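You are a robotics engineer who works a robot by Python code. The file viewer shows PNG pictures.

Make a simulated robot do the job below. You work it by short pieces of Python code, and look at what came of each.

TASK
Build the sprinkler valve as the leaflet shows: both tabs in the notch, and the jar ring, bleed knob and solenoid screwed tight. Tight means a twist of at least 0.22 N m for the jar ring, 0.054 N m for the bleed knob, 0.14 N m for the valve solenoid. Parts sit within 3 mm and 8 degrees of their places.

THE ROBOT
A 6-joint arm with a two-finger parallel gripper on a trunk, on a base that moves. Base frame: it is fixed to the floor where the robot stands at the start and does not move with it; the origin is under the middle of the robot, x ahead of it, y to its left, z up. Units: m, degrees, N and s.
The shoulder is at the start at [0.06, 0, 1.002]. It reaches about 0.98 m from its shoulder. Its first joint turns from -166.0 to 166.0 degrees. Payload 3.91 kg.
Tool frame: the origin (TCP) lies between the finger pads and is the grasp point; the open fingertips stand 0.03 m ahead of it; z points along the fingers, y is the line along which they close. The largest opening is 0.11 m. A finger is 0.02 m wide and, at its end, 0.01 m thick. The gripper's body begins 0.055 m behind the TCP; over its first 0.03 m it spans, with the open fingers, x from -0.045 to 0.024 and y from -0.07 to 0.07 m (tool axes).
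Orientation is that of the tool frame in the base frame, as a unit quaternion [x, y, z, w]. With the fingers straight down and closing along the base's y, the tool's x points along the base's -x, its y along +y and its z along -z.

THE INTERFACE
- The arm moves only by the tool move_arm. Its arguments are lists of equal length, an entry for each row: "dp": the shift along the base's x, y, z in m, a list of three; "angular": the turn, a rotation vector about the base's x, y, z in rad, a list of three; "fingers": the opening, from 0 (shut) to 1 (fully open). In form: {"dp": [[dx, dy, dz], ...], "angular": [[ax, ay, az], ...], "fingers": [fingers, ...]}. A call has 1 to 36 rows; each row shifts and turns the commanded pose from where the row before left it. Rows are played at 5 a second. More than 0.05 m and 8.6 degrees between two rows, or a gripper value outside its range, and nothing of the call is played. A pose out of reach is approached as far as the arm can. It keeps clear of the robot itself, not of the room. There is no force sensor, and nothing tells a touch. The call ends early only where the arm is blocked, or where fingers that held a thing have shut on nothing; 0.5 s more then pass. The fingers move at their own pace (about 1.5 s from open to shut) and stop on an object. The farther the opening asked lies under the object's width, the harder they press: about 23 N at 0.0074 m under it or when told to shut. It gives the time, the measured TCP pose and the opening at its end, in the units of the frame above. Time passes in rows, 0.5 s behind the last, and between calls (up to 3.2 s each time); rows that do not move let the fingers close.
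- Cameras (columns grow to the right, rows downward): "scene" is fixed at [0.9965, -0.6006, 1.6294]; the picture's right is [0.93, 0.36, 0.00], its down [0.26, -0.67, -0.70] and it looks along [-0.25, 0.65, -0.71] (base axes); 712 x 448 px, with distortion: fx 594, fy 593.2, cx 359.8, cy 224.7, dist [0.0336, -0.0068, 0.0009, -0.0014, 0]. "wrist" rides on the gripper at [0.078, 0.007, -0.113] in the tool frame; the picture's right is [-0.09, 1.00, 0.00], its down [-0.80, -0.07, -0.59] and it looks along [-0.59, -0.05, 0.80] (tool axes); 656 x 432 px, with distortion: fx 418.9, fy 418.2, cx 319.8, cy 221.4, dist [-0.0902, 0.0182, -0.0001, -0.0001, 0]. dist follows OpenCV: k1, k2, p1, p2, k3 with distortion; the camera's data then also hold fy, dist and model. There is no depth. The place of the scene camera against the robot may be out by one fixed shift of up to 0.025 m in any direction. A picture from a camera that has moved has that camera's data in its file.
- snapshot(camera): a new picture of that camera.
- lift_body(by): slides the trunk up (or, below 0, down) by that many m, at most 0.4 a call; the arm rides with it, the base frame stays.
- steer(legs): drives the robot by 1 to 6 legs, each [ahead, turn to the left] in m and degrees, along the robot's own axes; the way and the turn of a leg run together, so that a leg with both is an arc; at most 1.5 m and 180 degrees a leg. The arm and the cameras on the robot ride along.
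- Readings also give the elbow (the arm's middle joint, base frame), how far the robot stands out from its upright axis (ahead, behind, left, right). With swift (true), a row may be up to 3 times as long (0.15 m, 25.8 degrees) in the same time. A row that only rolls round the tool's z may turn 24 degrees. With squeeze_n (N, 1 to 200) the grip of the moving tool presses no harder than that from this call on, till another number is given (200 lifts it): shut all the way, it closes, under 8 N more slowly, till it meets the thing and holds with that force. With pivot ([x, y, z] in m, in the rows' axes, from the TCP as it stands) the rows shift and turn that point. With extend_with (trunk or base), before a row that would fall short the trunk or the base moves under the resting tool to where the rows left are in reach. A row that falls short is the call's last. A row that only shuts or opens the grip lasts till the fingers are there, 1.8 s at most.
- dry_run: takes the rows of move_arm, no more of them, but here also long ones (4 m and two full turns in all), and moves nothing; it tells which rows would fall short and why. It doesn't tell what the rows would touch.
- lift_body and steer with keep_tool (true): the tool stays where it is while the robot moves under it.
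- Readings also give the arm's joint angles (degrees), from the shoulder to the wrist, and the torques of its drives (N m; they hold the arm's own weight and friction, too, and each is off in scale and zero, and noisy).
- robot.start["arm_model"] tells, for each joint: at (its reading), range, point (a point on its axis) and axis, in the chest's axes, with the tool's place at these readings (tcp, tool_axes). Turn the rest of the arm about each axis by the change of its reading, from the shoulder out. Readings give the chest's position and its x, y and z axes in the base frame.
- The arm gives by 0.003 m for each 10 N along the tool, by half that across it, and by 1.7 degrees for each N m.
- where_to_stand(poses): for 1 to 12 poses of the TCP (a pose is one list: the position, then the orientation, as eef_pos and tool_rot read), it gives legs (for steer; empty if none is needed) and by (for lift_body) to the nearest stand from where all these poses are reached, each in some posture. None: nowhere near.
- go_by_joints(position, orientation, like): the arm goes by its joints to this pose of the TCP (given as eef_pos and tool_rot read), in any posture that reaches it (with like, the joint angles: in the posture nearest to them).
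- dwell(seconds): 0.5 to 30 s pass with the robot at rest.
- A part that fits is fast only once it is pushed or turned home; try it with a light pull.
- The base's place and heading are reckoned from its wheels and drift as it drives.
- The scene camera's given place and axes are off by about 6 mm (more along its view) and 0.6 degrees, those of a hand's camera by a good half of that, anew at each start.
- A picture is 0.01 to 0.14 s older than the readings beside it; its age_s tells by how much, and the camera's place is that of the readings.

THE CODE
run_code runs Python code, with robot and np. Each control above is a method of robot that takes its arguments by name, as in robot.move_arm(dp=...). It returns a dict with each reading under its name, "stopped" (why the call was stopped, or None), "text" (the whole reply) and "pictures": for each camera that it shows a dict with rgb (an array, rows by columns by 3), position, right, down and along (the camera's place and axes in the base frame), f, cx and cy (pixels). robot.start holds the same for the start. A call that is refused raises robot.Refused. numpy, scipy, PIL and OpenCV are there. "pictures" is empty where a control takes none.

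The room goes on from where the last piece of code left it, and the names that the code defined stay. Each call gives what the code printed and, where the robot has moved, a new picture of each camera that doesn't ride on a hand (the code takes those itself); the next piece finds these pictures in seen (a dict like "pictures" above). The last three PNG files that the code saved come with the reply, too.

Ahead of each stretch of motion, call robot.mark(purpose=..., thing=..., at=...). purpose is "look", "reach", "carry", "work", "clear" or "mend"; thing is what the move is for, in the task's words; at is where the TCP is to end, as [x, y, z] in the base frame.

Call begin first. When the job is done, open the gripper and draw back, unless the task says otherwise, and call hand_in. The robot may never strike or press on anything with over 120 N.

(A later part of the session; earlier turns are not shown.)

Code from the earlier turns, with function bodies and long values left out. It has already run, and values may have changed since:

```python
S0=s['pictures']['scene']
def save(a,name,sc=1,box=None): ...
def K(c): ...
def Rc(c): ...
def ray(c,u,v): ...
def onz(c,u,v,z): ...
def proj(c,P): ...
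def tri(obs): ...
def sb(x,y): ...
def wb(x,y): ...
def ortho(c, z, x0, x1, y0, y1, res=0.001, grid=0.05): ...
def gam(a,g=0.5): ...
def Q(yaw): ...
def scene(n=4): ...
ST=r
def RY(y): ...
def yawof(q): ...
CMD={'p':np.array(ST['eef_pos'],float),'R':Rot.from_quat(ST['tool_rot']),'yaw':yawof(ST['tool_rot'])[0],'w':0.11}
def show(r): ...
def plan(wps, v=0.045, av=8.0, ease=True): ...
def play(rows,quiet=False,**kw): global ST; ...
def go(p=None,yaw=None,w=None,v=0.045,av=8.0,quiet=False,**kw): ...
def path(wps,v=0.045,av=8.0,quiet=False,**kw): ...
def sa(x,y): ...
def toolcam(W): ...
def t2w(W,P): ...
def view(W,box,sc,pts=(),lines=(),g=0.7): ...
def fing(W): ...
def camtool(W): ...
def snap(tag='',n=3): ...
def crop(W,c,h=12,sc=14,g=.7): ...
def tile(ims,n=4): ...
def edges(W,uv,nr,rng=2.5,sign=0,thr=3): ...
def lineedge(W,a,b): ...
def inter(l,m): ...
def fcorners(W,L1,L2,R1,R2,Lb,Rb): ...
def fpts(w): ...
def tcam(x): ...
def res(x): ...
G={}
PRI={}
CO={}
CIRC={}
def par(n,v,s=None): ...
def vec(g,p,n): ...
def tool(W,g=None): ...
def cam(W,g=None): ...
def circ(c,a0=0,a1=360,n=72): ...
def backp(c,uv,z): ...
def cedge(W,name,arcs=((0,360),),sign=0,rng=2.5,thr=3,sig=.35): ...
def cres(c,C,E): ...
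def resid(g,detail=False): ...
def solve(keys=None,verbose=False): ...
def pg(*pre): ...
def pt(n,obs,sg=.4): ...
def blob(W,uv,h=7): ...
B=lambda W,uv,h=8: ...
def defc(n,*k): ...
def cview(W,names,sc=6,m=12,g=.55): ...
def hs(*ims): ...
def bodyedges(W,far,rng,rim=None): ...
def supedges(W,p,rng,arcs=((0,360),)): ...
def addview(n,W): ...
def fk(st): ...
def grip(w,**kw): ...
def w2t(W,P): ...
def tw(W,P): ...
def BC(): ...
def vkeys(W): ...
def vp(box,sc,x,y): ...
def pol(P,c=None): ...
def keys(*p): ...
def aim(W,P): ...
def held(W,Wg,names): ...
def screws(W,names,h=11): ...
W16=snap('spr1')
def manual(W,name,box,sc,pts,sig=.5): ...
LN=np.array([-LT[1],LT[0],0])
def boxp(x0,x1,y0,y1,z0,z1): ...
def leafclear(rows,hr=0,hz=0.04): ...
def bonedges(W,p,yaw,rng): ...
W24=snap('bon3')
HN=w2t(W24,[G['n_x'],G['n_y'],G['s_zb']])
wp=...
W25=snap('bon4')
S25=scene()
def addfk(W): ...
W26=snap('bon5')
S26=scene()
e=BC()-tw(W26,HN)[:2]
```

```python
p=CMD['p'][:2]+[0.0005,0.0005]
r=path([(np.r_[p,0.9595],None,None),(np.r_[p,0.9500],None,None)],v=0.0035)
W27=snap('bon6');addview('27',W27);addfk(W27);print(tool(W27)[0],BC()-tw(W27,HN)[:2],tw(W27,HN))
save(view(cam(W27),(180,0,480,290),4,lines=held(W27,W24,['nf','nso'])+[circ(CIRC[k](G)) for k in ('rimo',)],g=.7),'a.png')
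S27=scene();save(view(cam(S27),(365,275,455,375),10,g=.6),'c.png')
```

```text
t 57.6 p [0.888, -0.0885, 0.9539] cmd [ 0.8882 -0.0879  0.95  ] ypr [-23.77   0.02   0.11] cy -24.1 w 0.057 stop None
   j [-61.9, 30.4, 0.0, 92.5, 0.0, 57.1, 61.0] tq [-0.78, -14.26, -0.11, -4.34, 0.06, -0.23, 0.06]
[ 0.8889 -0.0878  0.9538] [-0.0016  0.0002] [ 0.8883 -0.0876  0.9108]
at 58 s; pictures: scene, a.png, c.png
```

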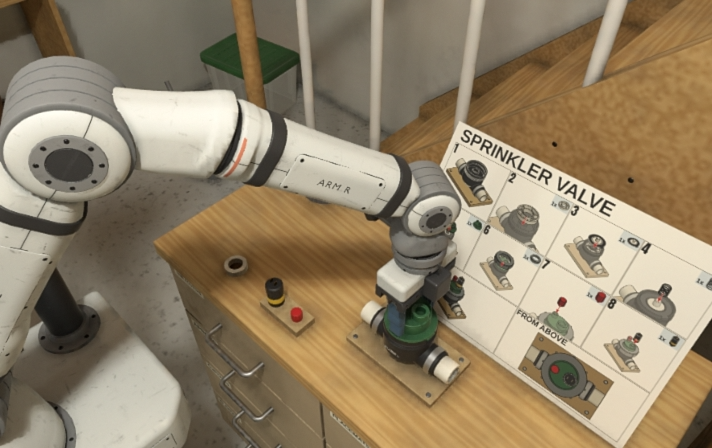

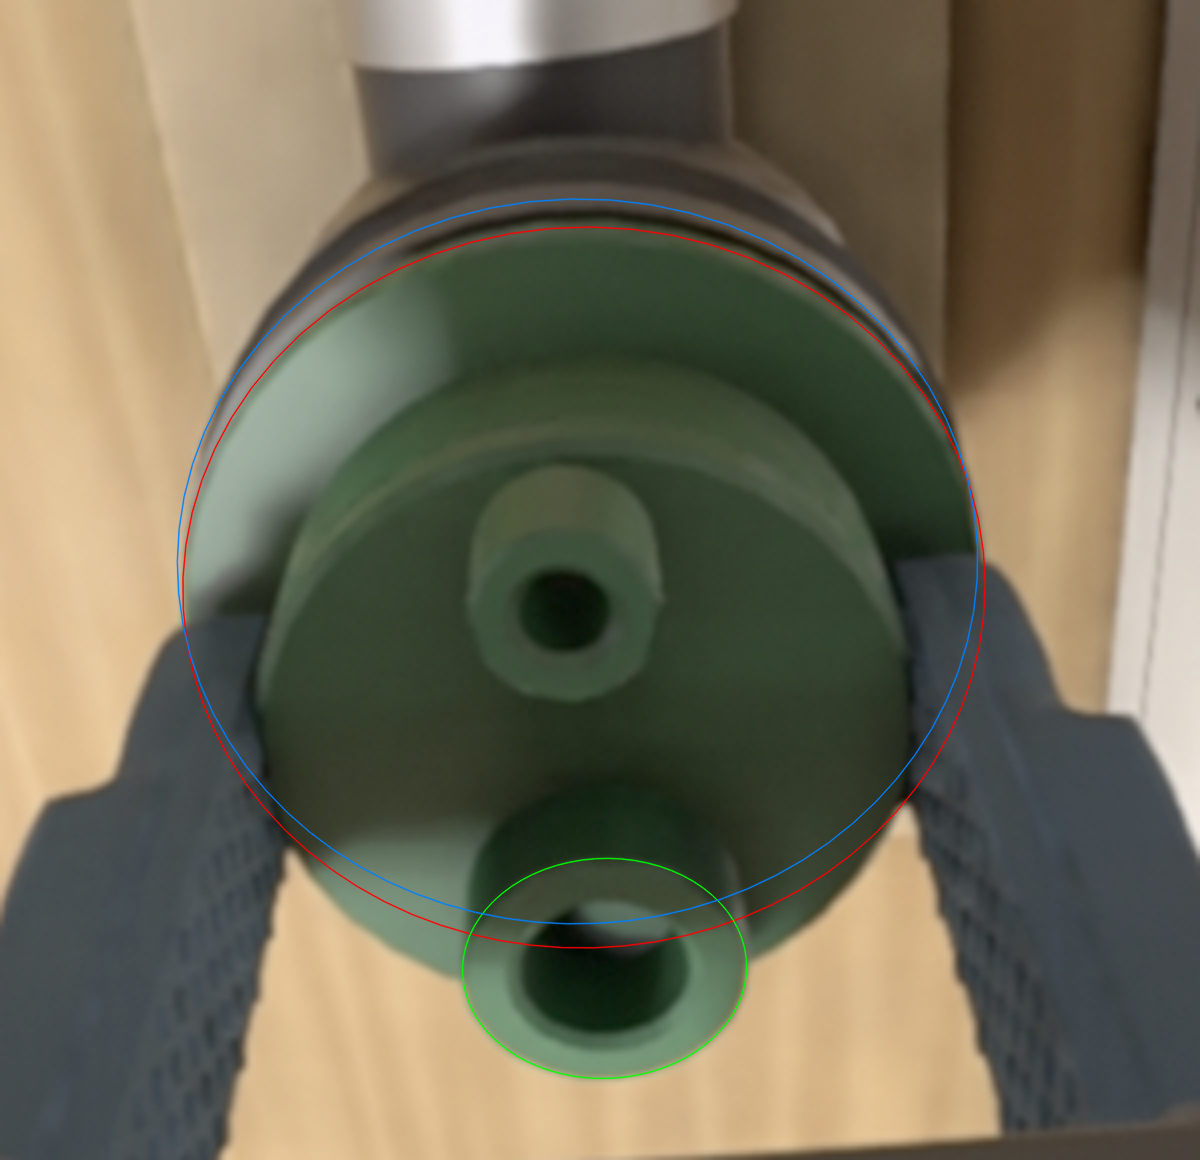

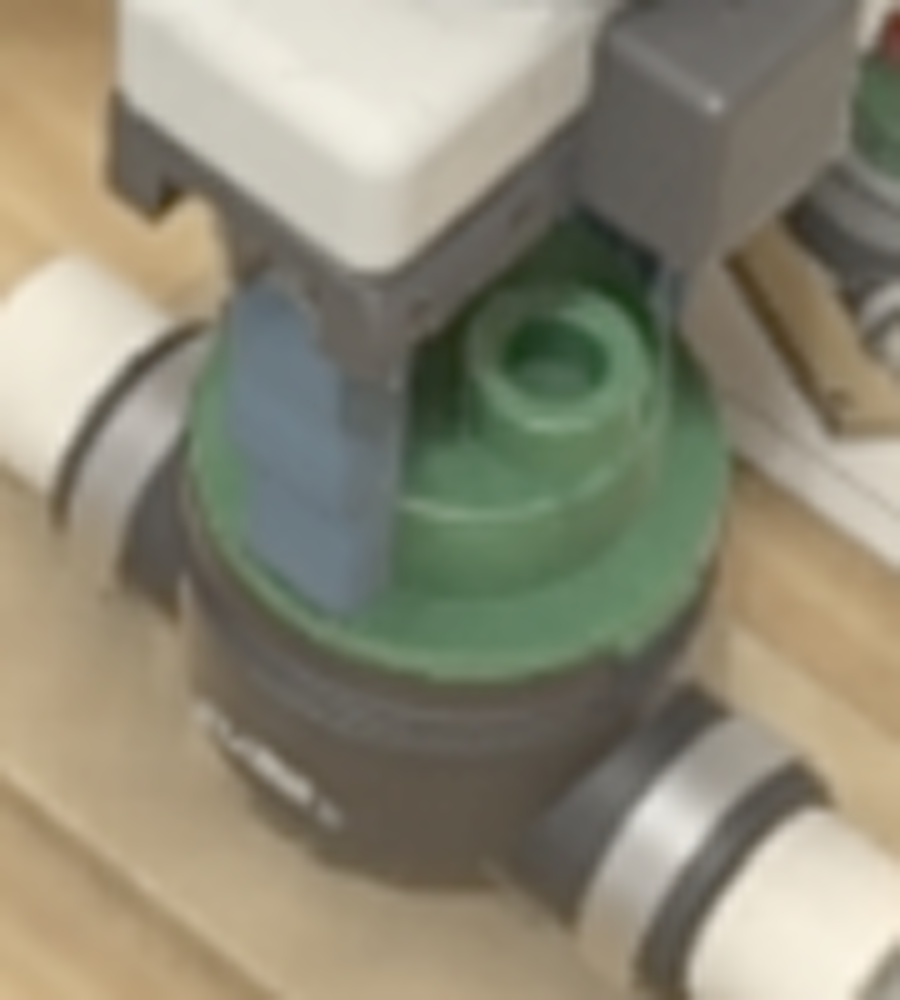

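```python
for i in range(2): PRI['v27_%d'%i]=(0,.001)
for rng in (4,1.5):
    cedge(W27,'rimo',[(108,200)],1,rng,3);solve(vkeys(W27))
e=BC()-tw(W27,HN)[:2];print(e,tool(W27)[0],tw(W27,HN),fk(ST))
def plate(W,a,b):
    o=[]
    for u,v in (a,b):
        u=np.array(vp((180,0),4,*u));v=np.array(vp((180,0),4,*v));uv=u+np.linspace(0,1,15)[:,None]*(v-u);E,_=edges(W,uv,np.tile([1.,0],(15,1)),3,0,1.5)
        o.append(np.median((backp(cam(W),E,.8402)[:,:2]-BC())@LN[:2]))
    return o
print(plate(W27,((140,40),(198,300)),((950,40),(945,300))))
L=[tw(W27,w2t(W24,circ([G['n_x'],G['n_y'],z,.039]))) for z in (.8323,.8373)]+[circ(CIRC['rimo'](G))]
save(np.vstack([view(cam(W27),(230,30,420,110),7,lines=L,g=.55),view(cam(W27),(230,30,420,110),7,g=.55)]),'a.png')
save(view(cam(S27),(375,305,445,360),16,lines=[l[36:] for l in L],g=.6),'b.png')
# jar ring
c16=cam(W16)
for n,v in dict(j_x=.618,j_y=.228,j_z=.855,j_r=.047,j_ri=.030).items(): par(n,v,.02)
defc('jo','j_x','j_y','j_z','j_r');defc('ji','j_x','j_y','j_z','j_ri');defc('jb','j_x','j_y','s_zb','j_r')
manual(S0,'ji',(290,155),9,[(180,215),(230,145),(320,123),(410,143),(459,205),(400,285),(315,303),(230,285)])
manual(S0,'jo',(290,155),9,[(200,100),(320,72),(450,105),(535,215),(470,315),(320,362),(170,320),(108,220)])
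manual(S0,'jb',(290,155),9,[(200,410),(320,438),(450,402)])
manual(W16,'jo',(0,0),2,[(925,481),(980,480),(1040,497),(1080,540)],1)
manual(W16,'ji',(0,0),2,[(945,524),(990,532),(1020,550)],1)
solve(keys('j_'));pg('j_');JN=['jo','ji','jb']
save(hs(cview(S0,JN,10,6,.7),cview(W16,JN,4,6,.7)),'c.png')
```

```text
[-0.0007  0.0002] [ 0.8879 -0.0879  0.9537] [ 0.8874 -0.0876  0.9107] [ 0.8897 -0.0878  0.9532]
[np.float64(-0.04933886610090598), np.float64(0.049448745937946445)]
j_x=621.2(0.3) j_y=222.6(0.4) j_z=853.3(0.4) j_r=46.9(0.3) j_ri=30.4(0.3)
at 58 s; pictures: a.png, b.png, c.png
```

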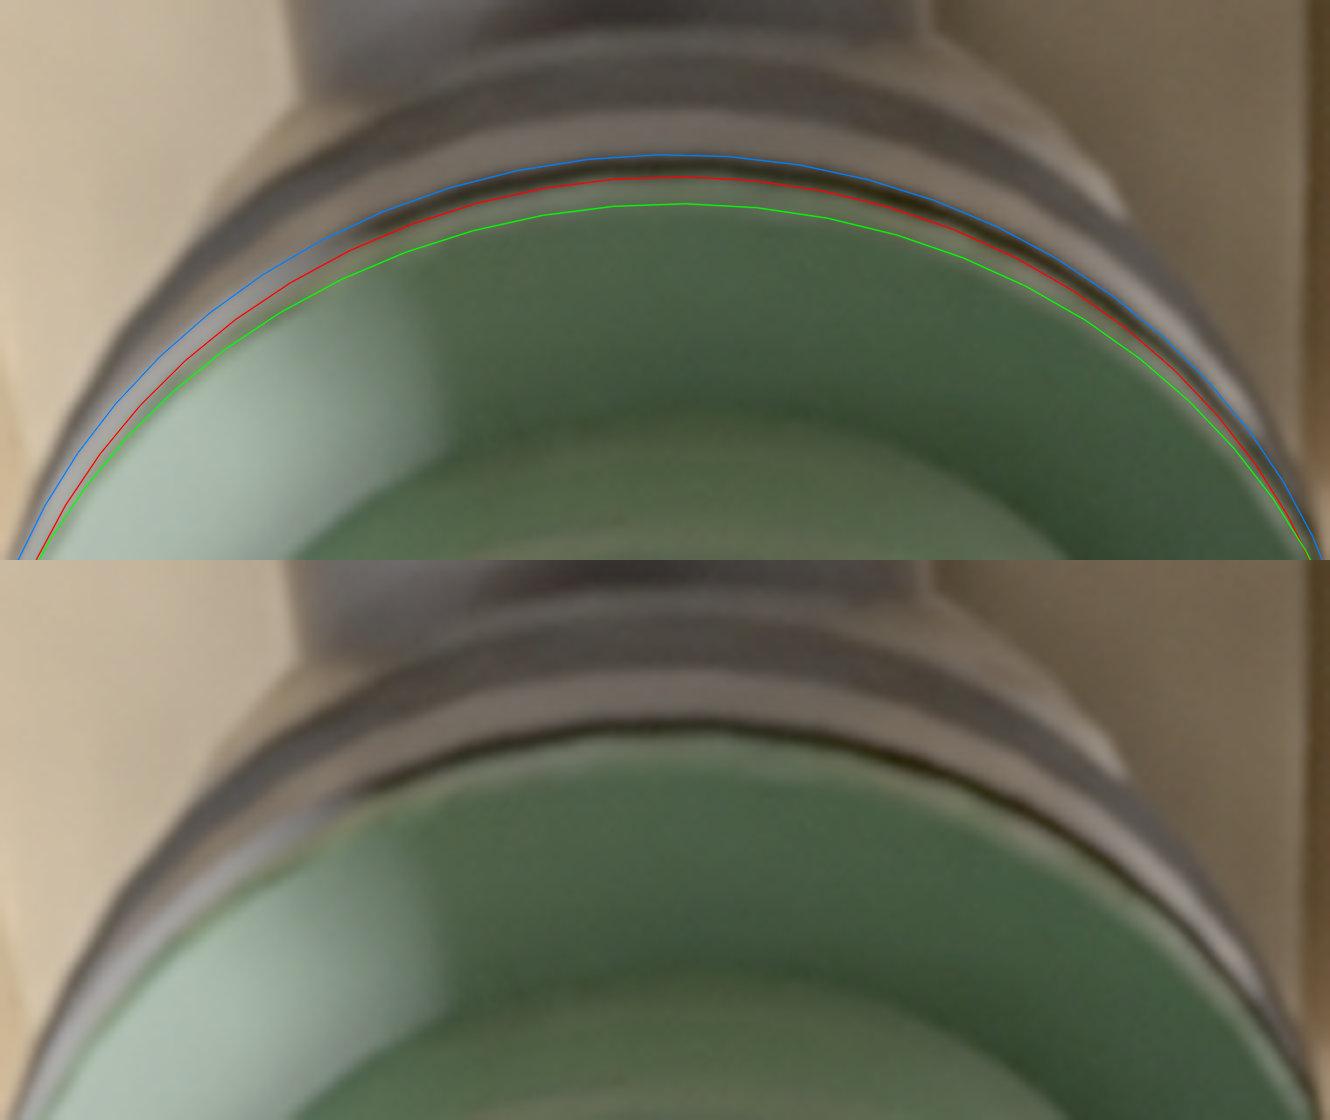

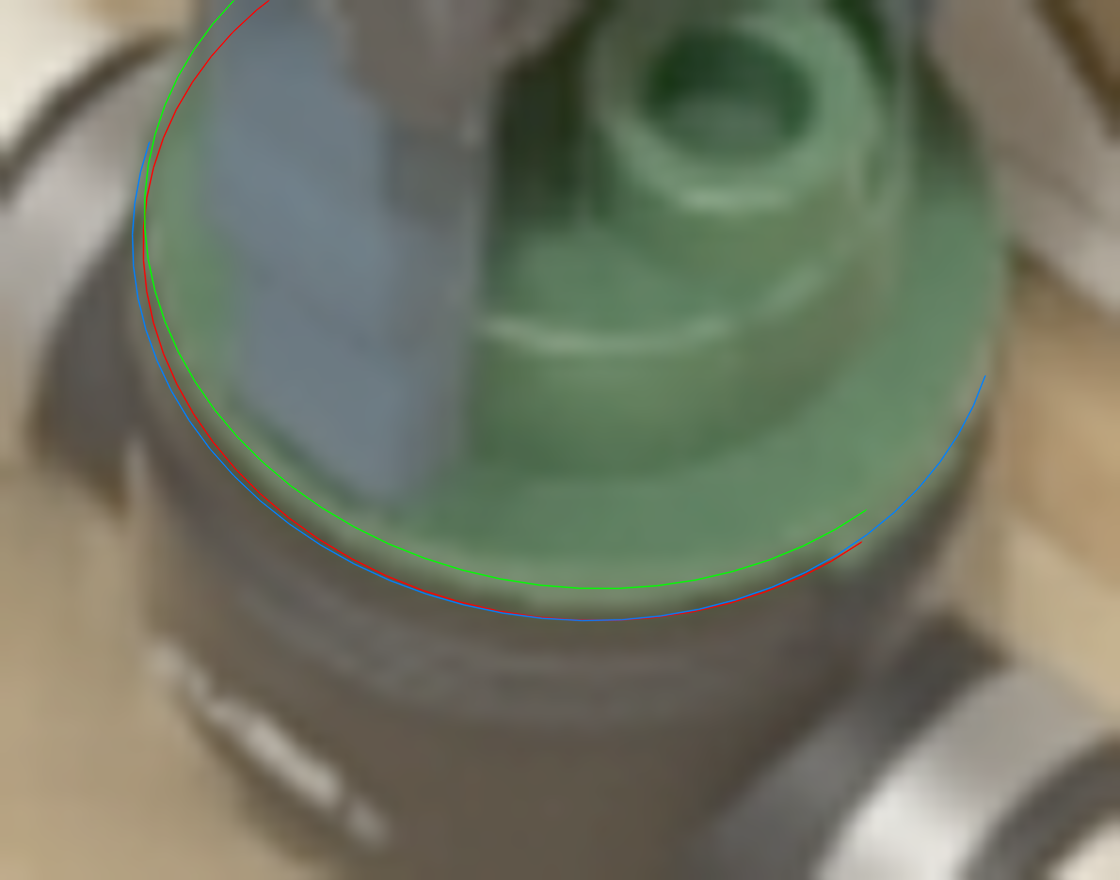

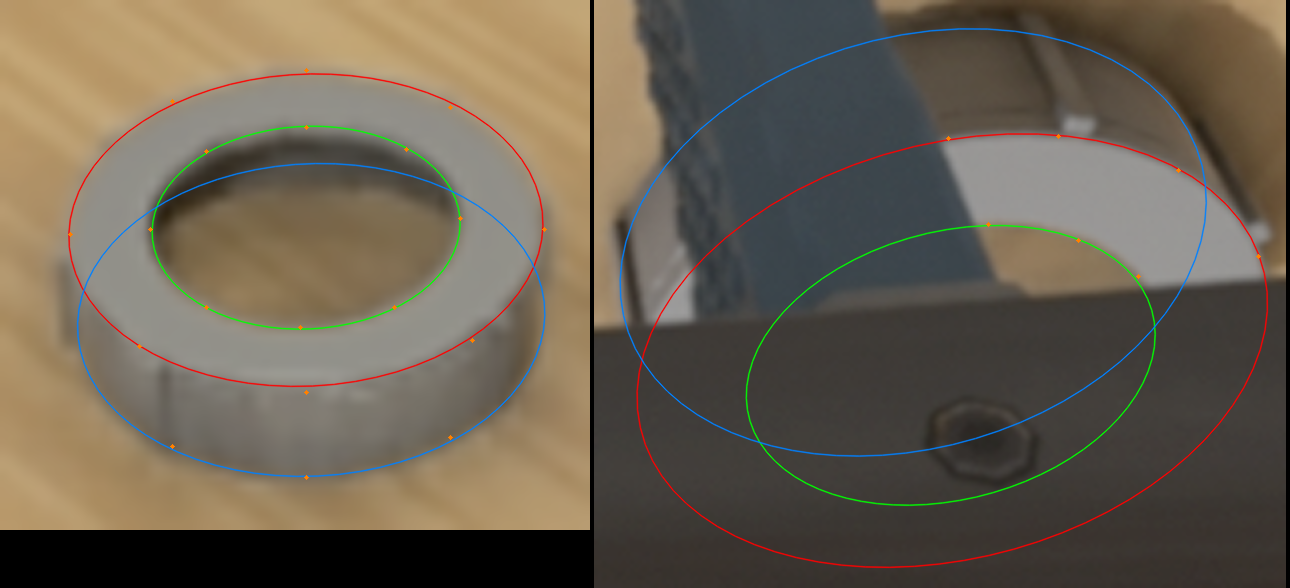

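```python
JC=[G['j_x'],G['j_y']]
print([pol(onz(c16,*wb(*u),.851),JC) for u in [(990,474),(1081,527)]])
robot.mark(purpose='clear',thing='bonnet',at=[*BC(),1.0])
p=CMD['p']+[-0.0007,0.0001,0.004]
play(np.array([np.r_[p,CMD['yaw'],0],np.r_[p,CMD['yaw'],0],np.r_[p,CMD['yaw'],0.072]]),quiet=True)
ra=pol(onz(c16,*wb(990,474),.851),JC)[0]; yj=(ra+22.5)%45+90
if yj>115: yj-=45
print(yj)
rows=plan([([*CMD['p'][:2],0.992],None,0.085),([0.86,-0.075,1.01],-18,0.10),([0.75,0.0,1.0],15,0.11),([0.645,0.18,0.965],yj-15,0.11),([*JC,0.93],yj,0.11)],v=[.02,.03,.045,.045,.03],av=8.4)
lc=leafclear(rows);print(lc);assert lc.min()>.02
robot.mark(purpose='reach',thing='jar ring',at=[*JC,0.867])
r=play(rows)
W28=snap('jar1');addview('28',W28);addfk(W28);print(tool(W28)[0],fk(ST));save(gam(W28,.8),'a.png',2)
S28=scene();save(gam(S28,.6),'b.png',9,(365,275,455,375));save(cview(W28,JN,5,15,.7),'c.png')
```

```text
[(164.6, 0.0473), (118.9, 0.0486)]
97.1
[0.067 0.074 0.077 0.074 0.067 0.067 0.091 0.109 0.105 0.103 0.093 0.085
 0.091 0.109 0.128 0.15  0.172 0.184]
t 62.7 p [0.6209, 0.2236, 0.9291] cmd [0.6212 0.2226 0.93  ] ypr [97.54  0.    0.  ] cy 97.1 w 0.11 stop None
   j [-99.1, 48.0, 0.0, 64.5, 0.0, 67.5, -23.2] tq [-0.92, -26.21, -0.32, -8.04, -0.01, -0.06, 0.02]
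[0.6211 0.2231 0.9296] [0.6214 0.2238 0.9294]
at 63 s; pictures: scene, a.png, b.png, c.png
```

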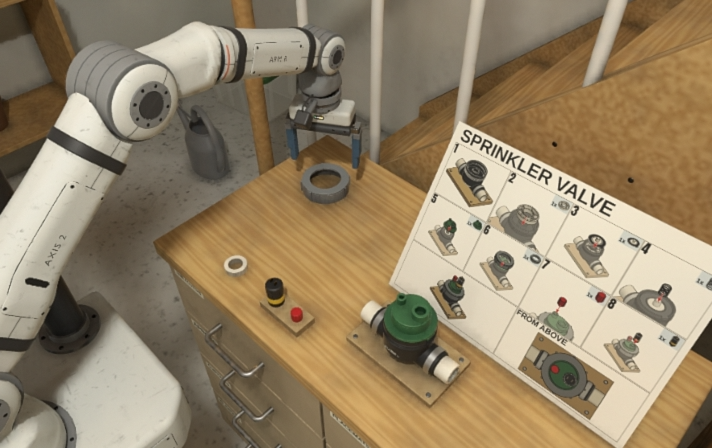

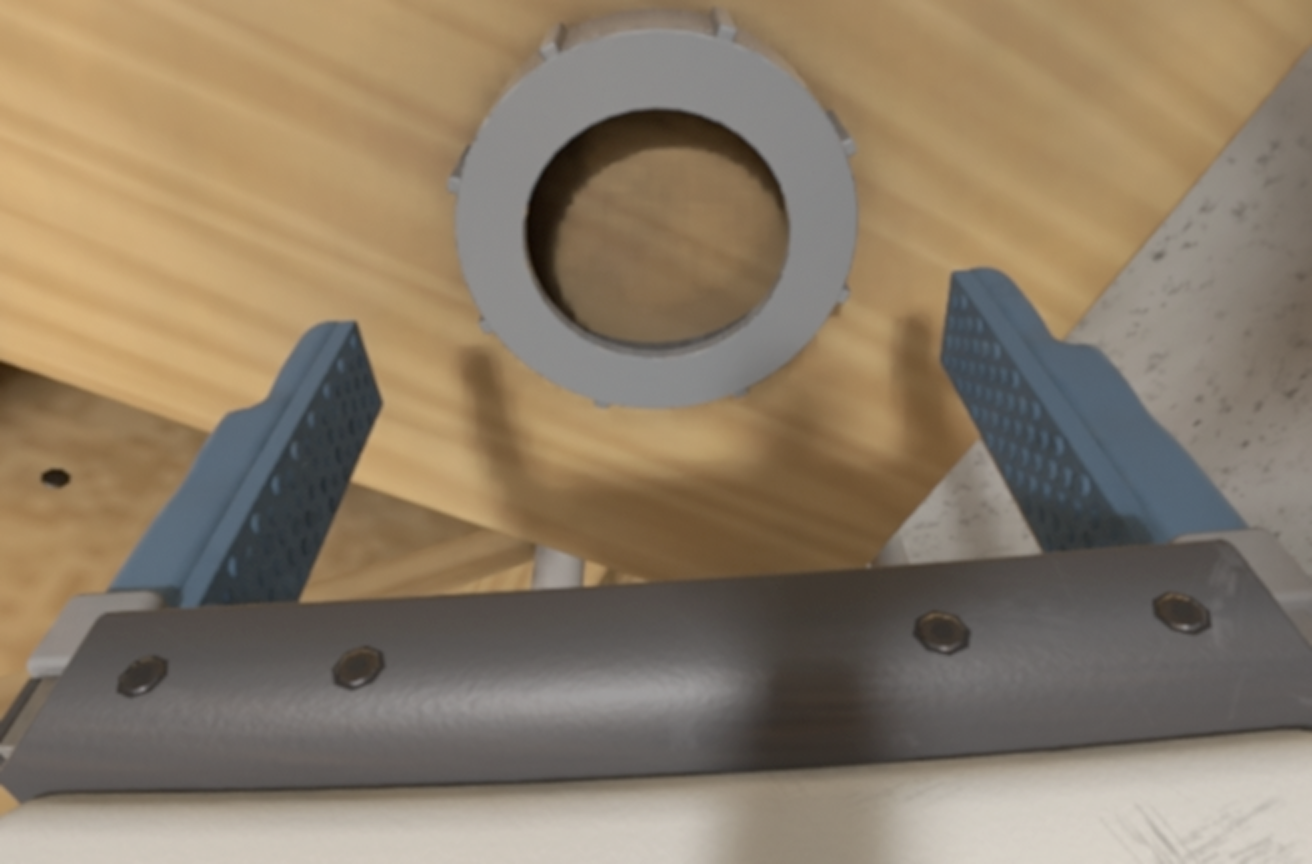

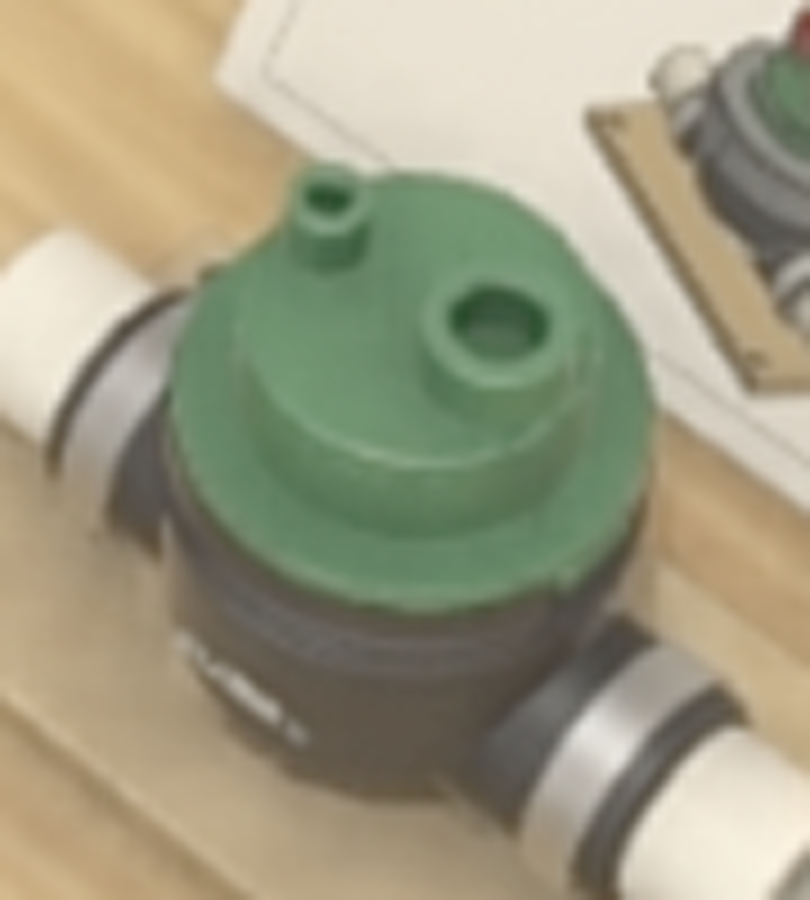

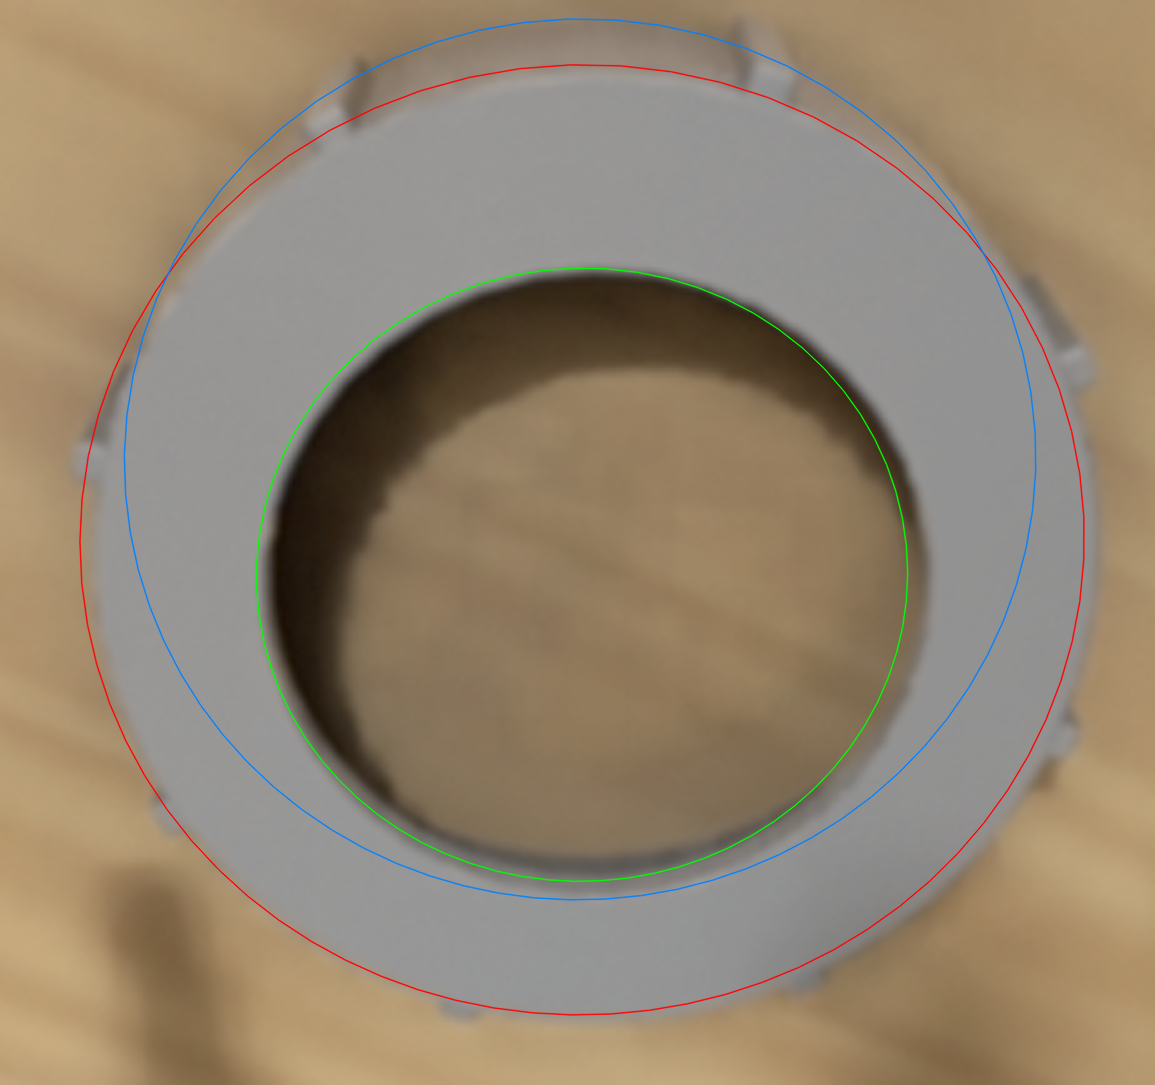

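```python
for k in [(id(S0),'ji'),(id(S0),'jo'),(id(S0),'jb'),(id(W16),'jo'),(id(W16),'ji')]: CO[k]=CO[k][:3]+(2.5,)
for rng in (5,1.5):
    cedge(W28,'jo',[(-30,215)],0,rng);cedge(W28,'ji',[(195,375)],1,rng);solve(keys('j_')+vkeys(W28))
pg('j_','v28');JC=[G['j_x'],G['j_y']]
r=go(aim(W28,[*JC,0.8665]),None,0.11,v=0.018)
W29=snap('jar2');addview('29',W29);addfk(W29)
for rng in (4,1.5):
    cedge(W29,'jo',[(25,165),(215,235),(-45,-20)],0,rng);cedge(W29,'ji',[(195,375)],1,rng);solve(keys('j_')+vkeys(W29)+vkeys(W28))
pg('j_');print(tool(W29)[0],w2t(W29,[G['j_x'],G['j_y'],G['j_z']]))
save(cview(W29,JN,4,35,.7),'c.png')
```

```text
j_x=620.0(0.6) j_y=222.6(0.6) j_z=854.6(0.9) j_r=46.5(0.3) j_ri=30.8(0.2) v28_0=0.2(0.6) v28_1=-0.2(0.5) v28_2=-0.1(0.6) v28_3=-0.3(1.4) v28_4=0.2(1.4) v28_5=0.0(1.4)
t 64.1 p [0.6187, 0.2212, 0.8664] cmd [0.6198 0.2222 0.867 ] ypr [97.38  0.    0.  ] cy 97.1 w 0.11 stop None
   j [-99.1, 51.4, 0.0, 68.1, 0.0, 60.4, -23.0] tq [-0.86, -26.87, -0.22, -7.63, 0.16, -0.09, 0.08]
j_x=619.9(0.4) j_y=222.7(0.5) j_z=855.4(0.8) j_r=46.4(0.2) j_ri=30.6(0.2)
[0.6202 0.2216 0.8666] [-0.0012  0.0002  0.0112]
at 64 s; pictures: scene, c.png
```

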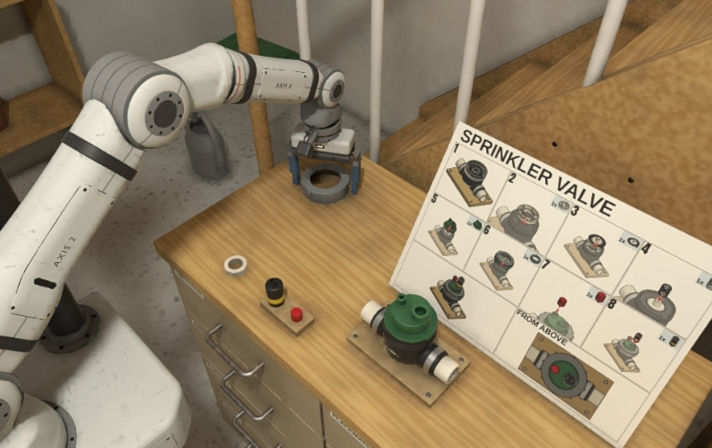

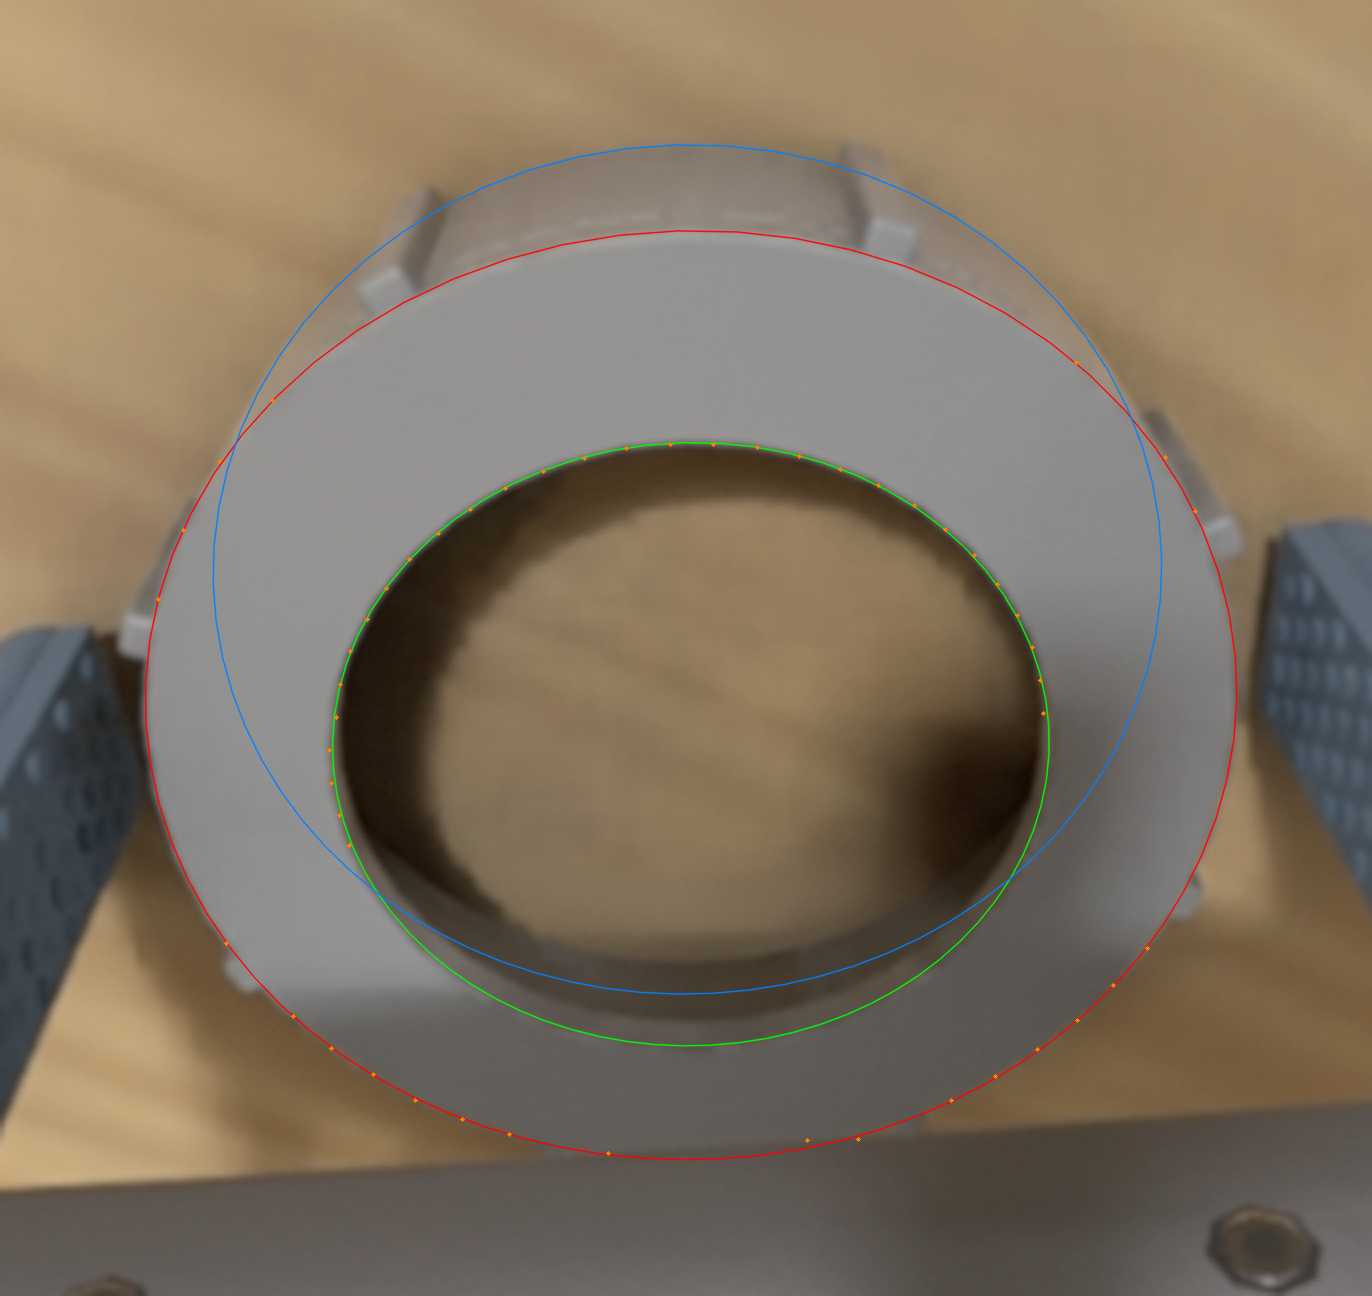

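```python
p=CMD['p']+[-0.0002,0.0013,0.0]
r=play(np.array([np.r_[p,CMD['yaw'],0.105],np.r_[p,CMD['yaw'],0]]),squeeze_n=9)
W30=snap('jar3');addview('30',W30);addfk(W30)
for i in range(2): PRI['v30_%d'%i]=(0,.003)
for rng in (4,1.5):
    cedge(W30,'jo',[(25,80),(125,165),(215,235),(-45,-20)],0,rng);cedge(W30,'ji',[(195,375)],1,rng);solve(vkeys(W30))
HJ=w2t(W30,[G['j_x'],G['j_y'],G['j_z']]);print(HJ,tool(W30)[0])
save(cview(W30,JN,4,35,.7),'c.png')
wp=[([0.622,0.22,0.895],99,None),([0.67,0.12,0.975],125,None),([0.76,-0.025,1.015],160,None),([0.86,-0.08,1.02],192,None),([*BC(),1.005],200,None)]
rows=plan(wp,v=[.02,.04,.04,.035,.02],av=8.4);print(leafclear(rows,.05))
```

```text
t 65.6 p [0.6184, 0.2223, 0.8667] cmd [0.6196 0.2235 0.867 ] ypr [97.38  0.09 -0.08] cy 97.1 w 0.0922 stop None
   j [-99.2, 51.6, 0.0, 67.9, 0.0, 60.5, -22.9] tq [-0.28, -26.88, -0.14, -7.82, 0.19, 0.07, -0.06]
[-0.0003  0.      0.0107] [0.6199 0.2224 0.8661]
[0.186 0.183 0.162 0.142 0.127 0.112 0.091 0.076 0.071 0.079 0.078 0.082
 0.087 0.093 0.09  0.088]
at 66 s; pictures: scene, c.png
```

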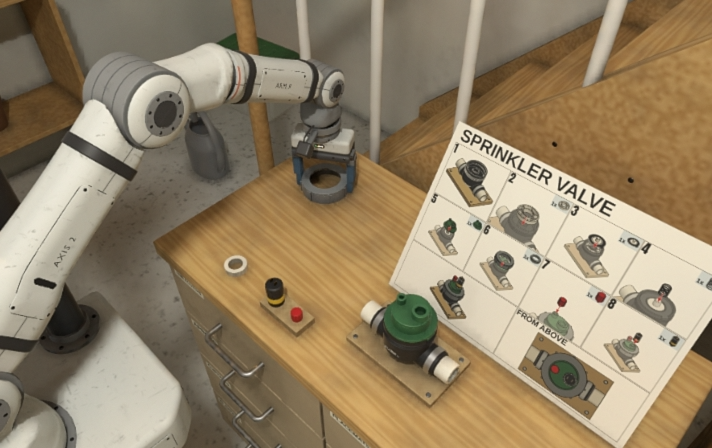

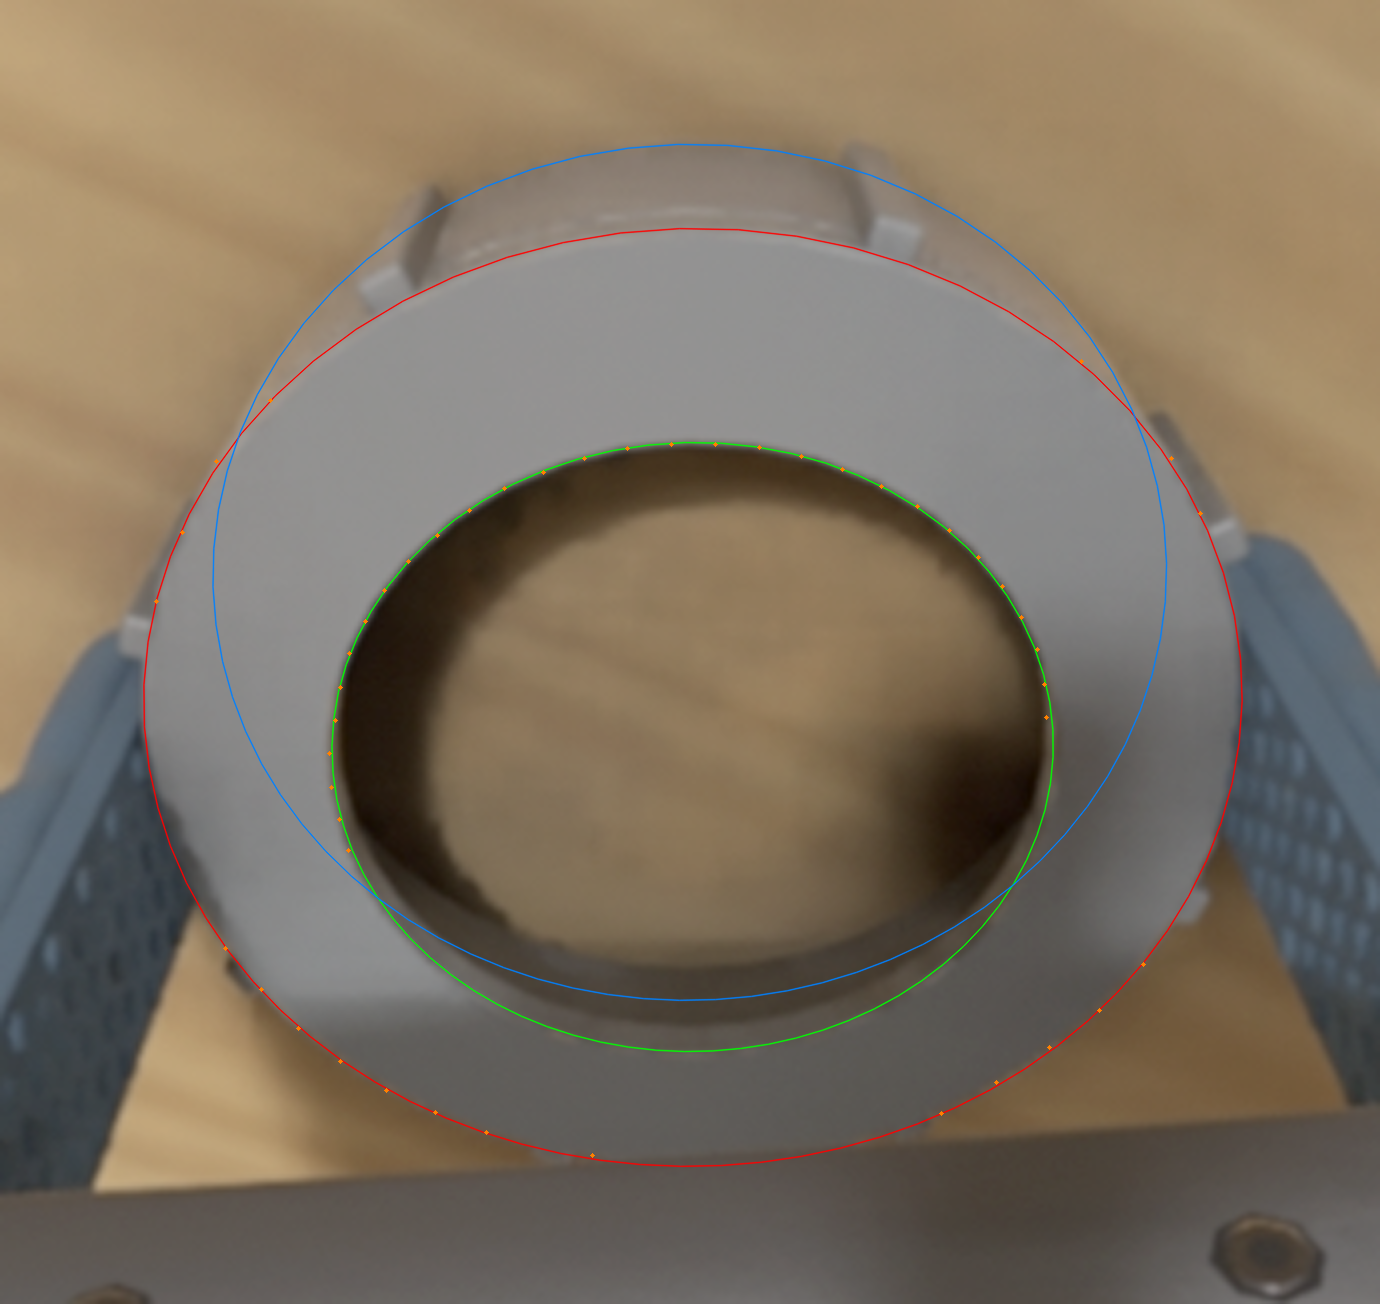

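```python
robot.mark(purpose='carry',thing='jar ring over the bonnet onto the thread',at=[*BC(),0.94])
wp=[([0.622,0.22,0.895],99,None),([0.67,0.12,0.975],125,None),([0.76,-0.025,1.012],158,None),([0.865,-0.081,1.015],188,None),([*BC(),1.0],196,None),([*BC(),0.972],200,None)]
r=path(wp,v=[.02,.04,.04,.035,.02,.014],av=8.4)
W31=snap('jar4');addview('31',W31);addfk(W31);print(tool(W31)[0],fk(ST))
u=np.array([np.cos(np.radians(-23)),np.sin(np.radians(-23))]);dz=.9107-G['s_zb']
for n,v in dict(m_x=G['b_x']+.0004,m_y=G['b_y'],m_zd=G['n_zd']+dz,m_sx=G['b_x']+.0004+u[0]*.0153,m_sy=G['b_y']+u[1]*.0153,m_bx=G['b_x']+.0004-u[0]*.02,m_by=G['b_y']-u[1]*.02,m_z=G['n_sz']+dz,m_zf=.8375+dz).items(): par(n,v,.0008)
defc('md','m_x','m_y','m_zd','n_rd');defc('mso','m_sx','m_sy','m_z','n_sro');defc('msi','m_sx','m_sy','m_z','n_sri');defc('mbo','m_bx','m_by','m_z','n_bro');defc('mbi','m_bx','m_by','m_z','n_bri')
MN=['md','mso','msi','mbo','mbi']
save(view(cam(W31),(180,10,480,300),4,lines=held(W31,W30,['ji'])+[circ(CIRC[k](G)) for k in MN],g=.7),'a.png');save(W31,'b.png',2)
S31=scene();save(gam(S31,.6),'c.png',8,(355,255,465,375))
```

```text
t 69.6 p [0.8862, -0.0874, 0.9711] cmd [ 0.8867 -0.0874  0.972 ] ypr [-159.72   -0.09   -0.13] cy 200.0 w 0.0921 stop None
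   j [-62.1, 29.2, 0.0, 91.5, 0.1, 59.3, -163.1] tq [-0.33, -21.04, 0.15, -7.93, 0.01, -0.13, 0.05]
[ 0.8873 -0.0867  0.9712] [ 0.8878 -0.0864  0.9708]
at 70 s; pictures: scene, a.png, b.png, c.png
```

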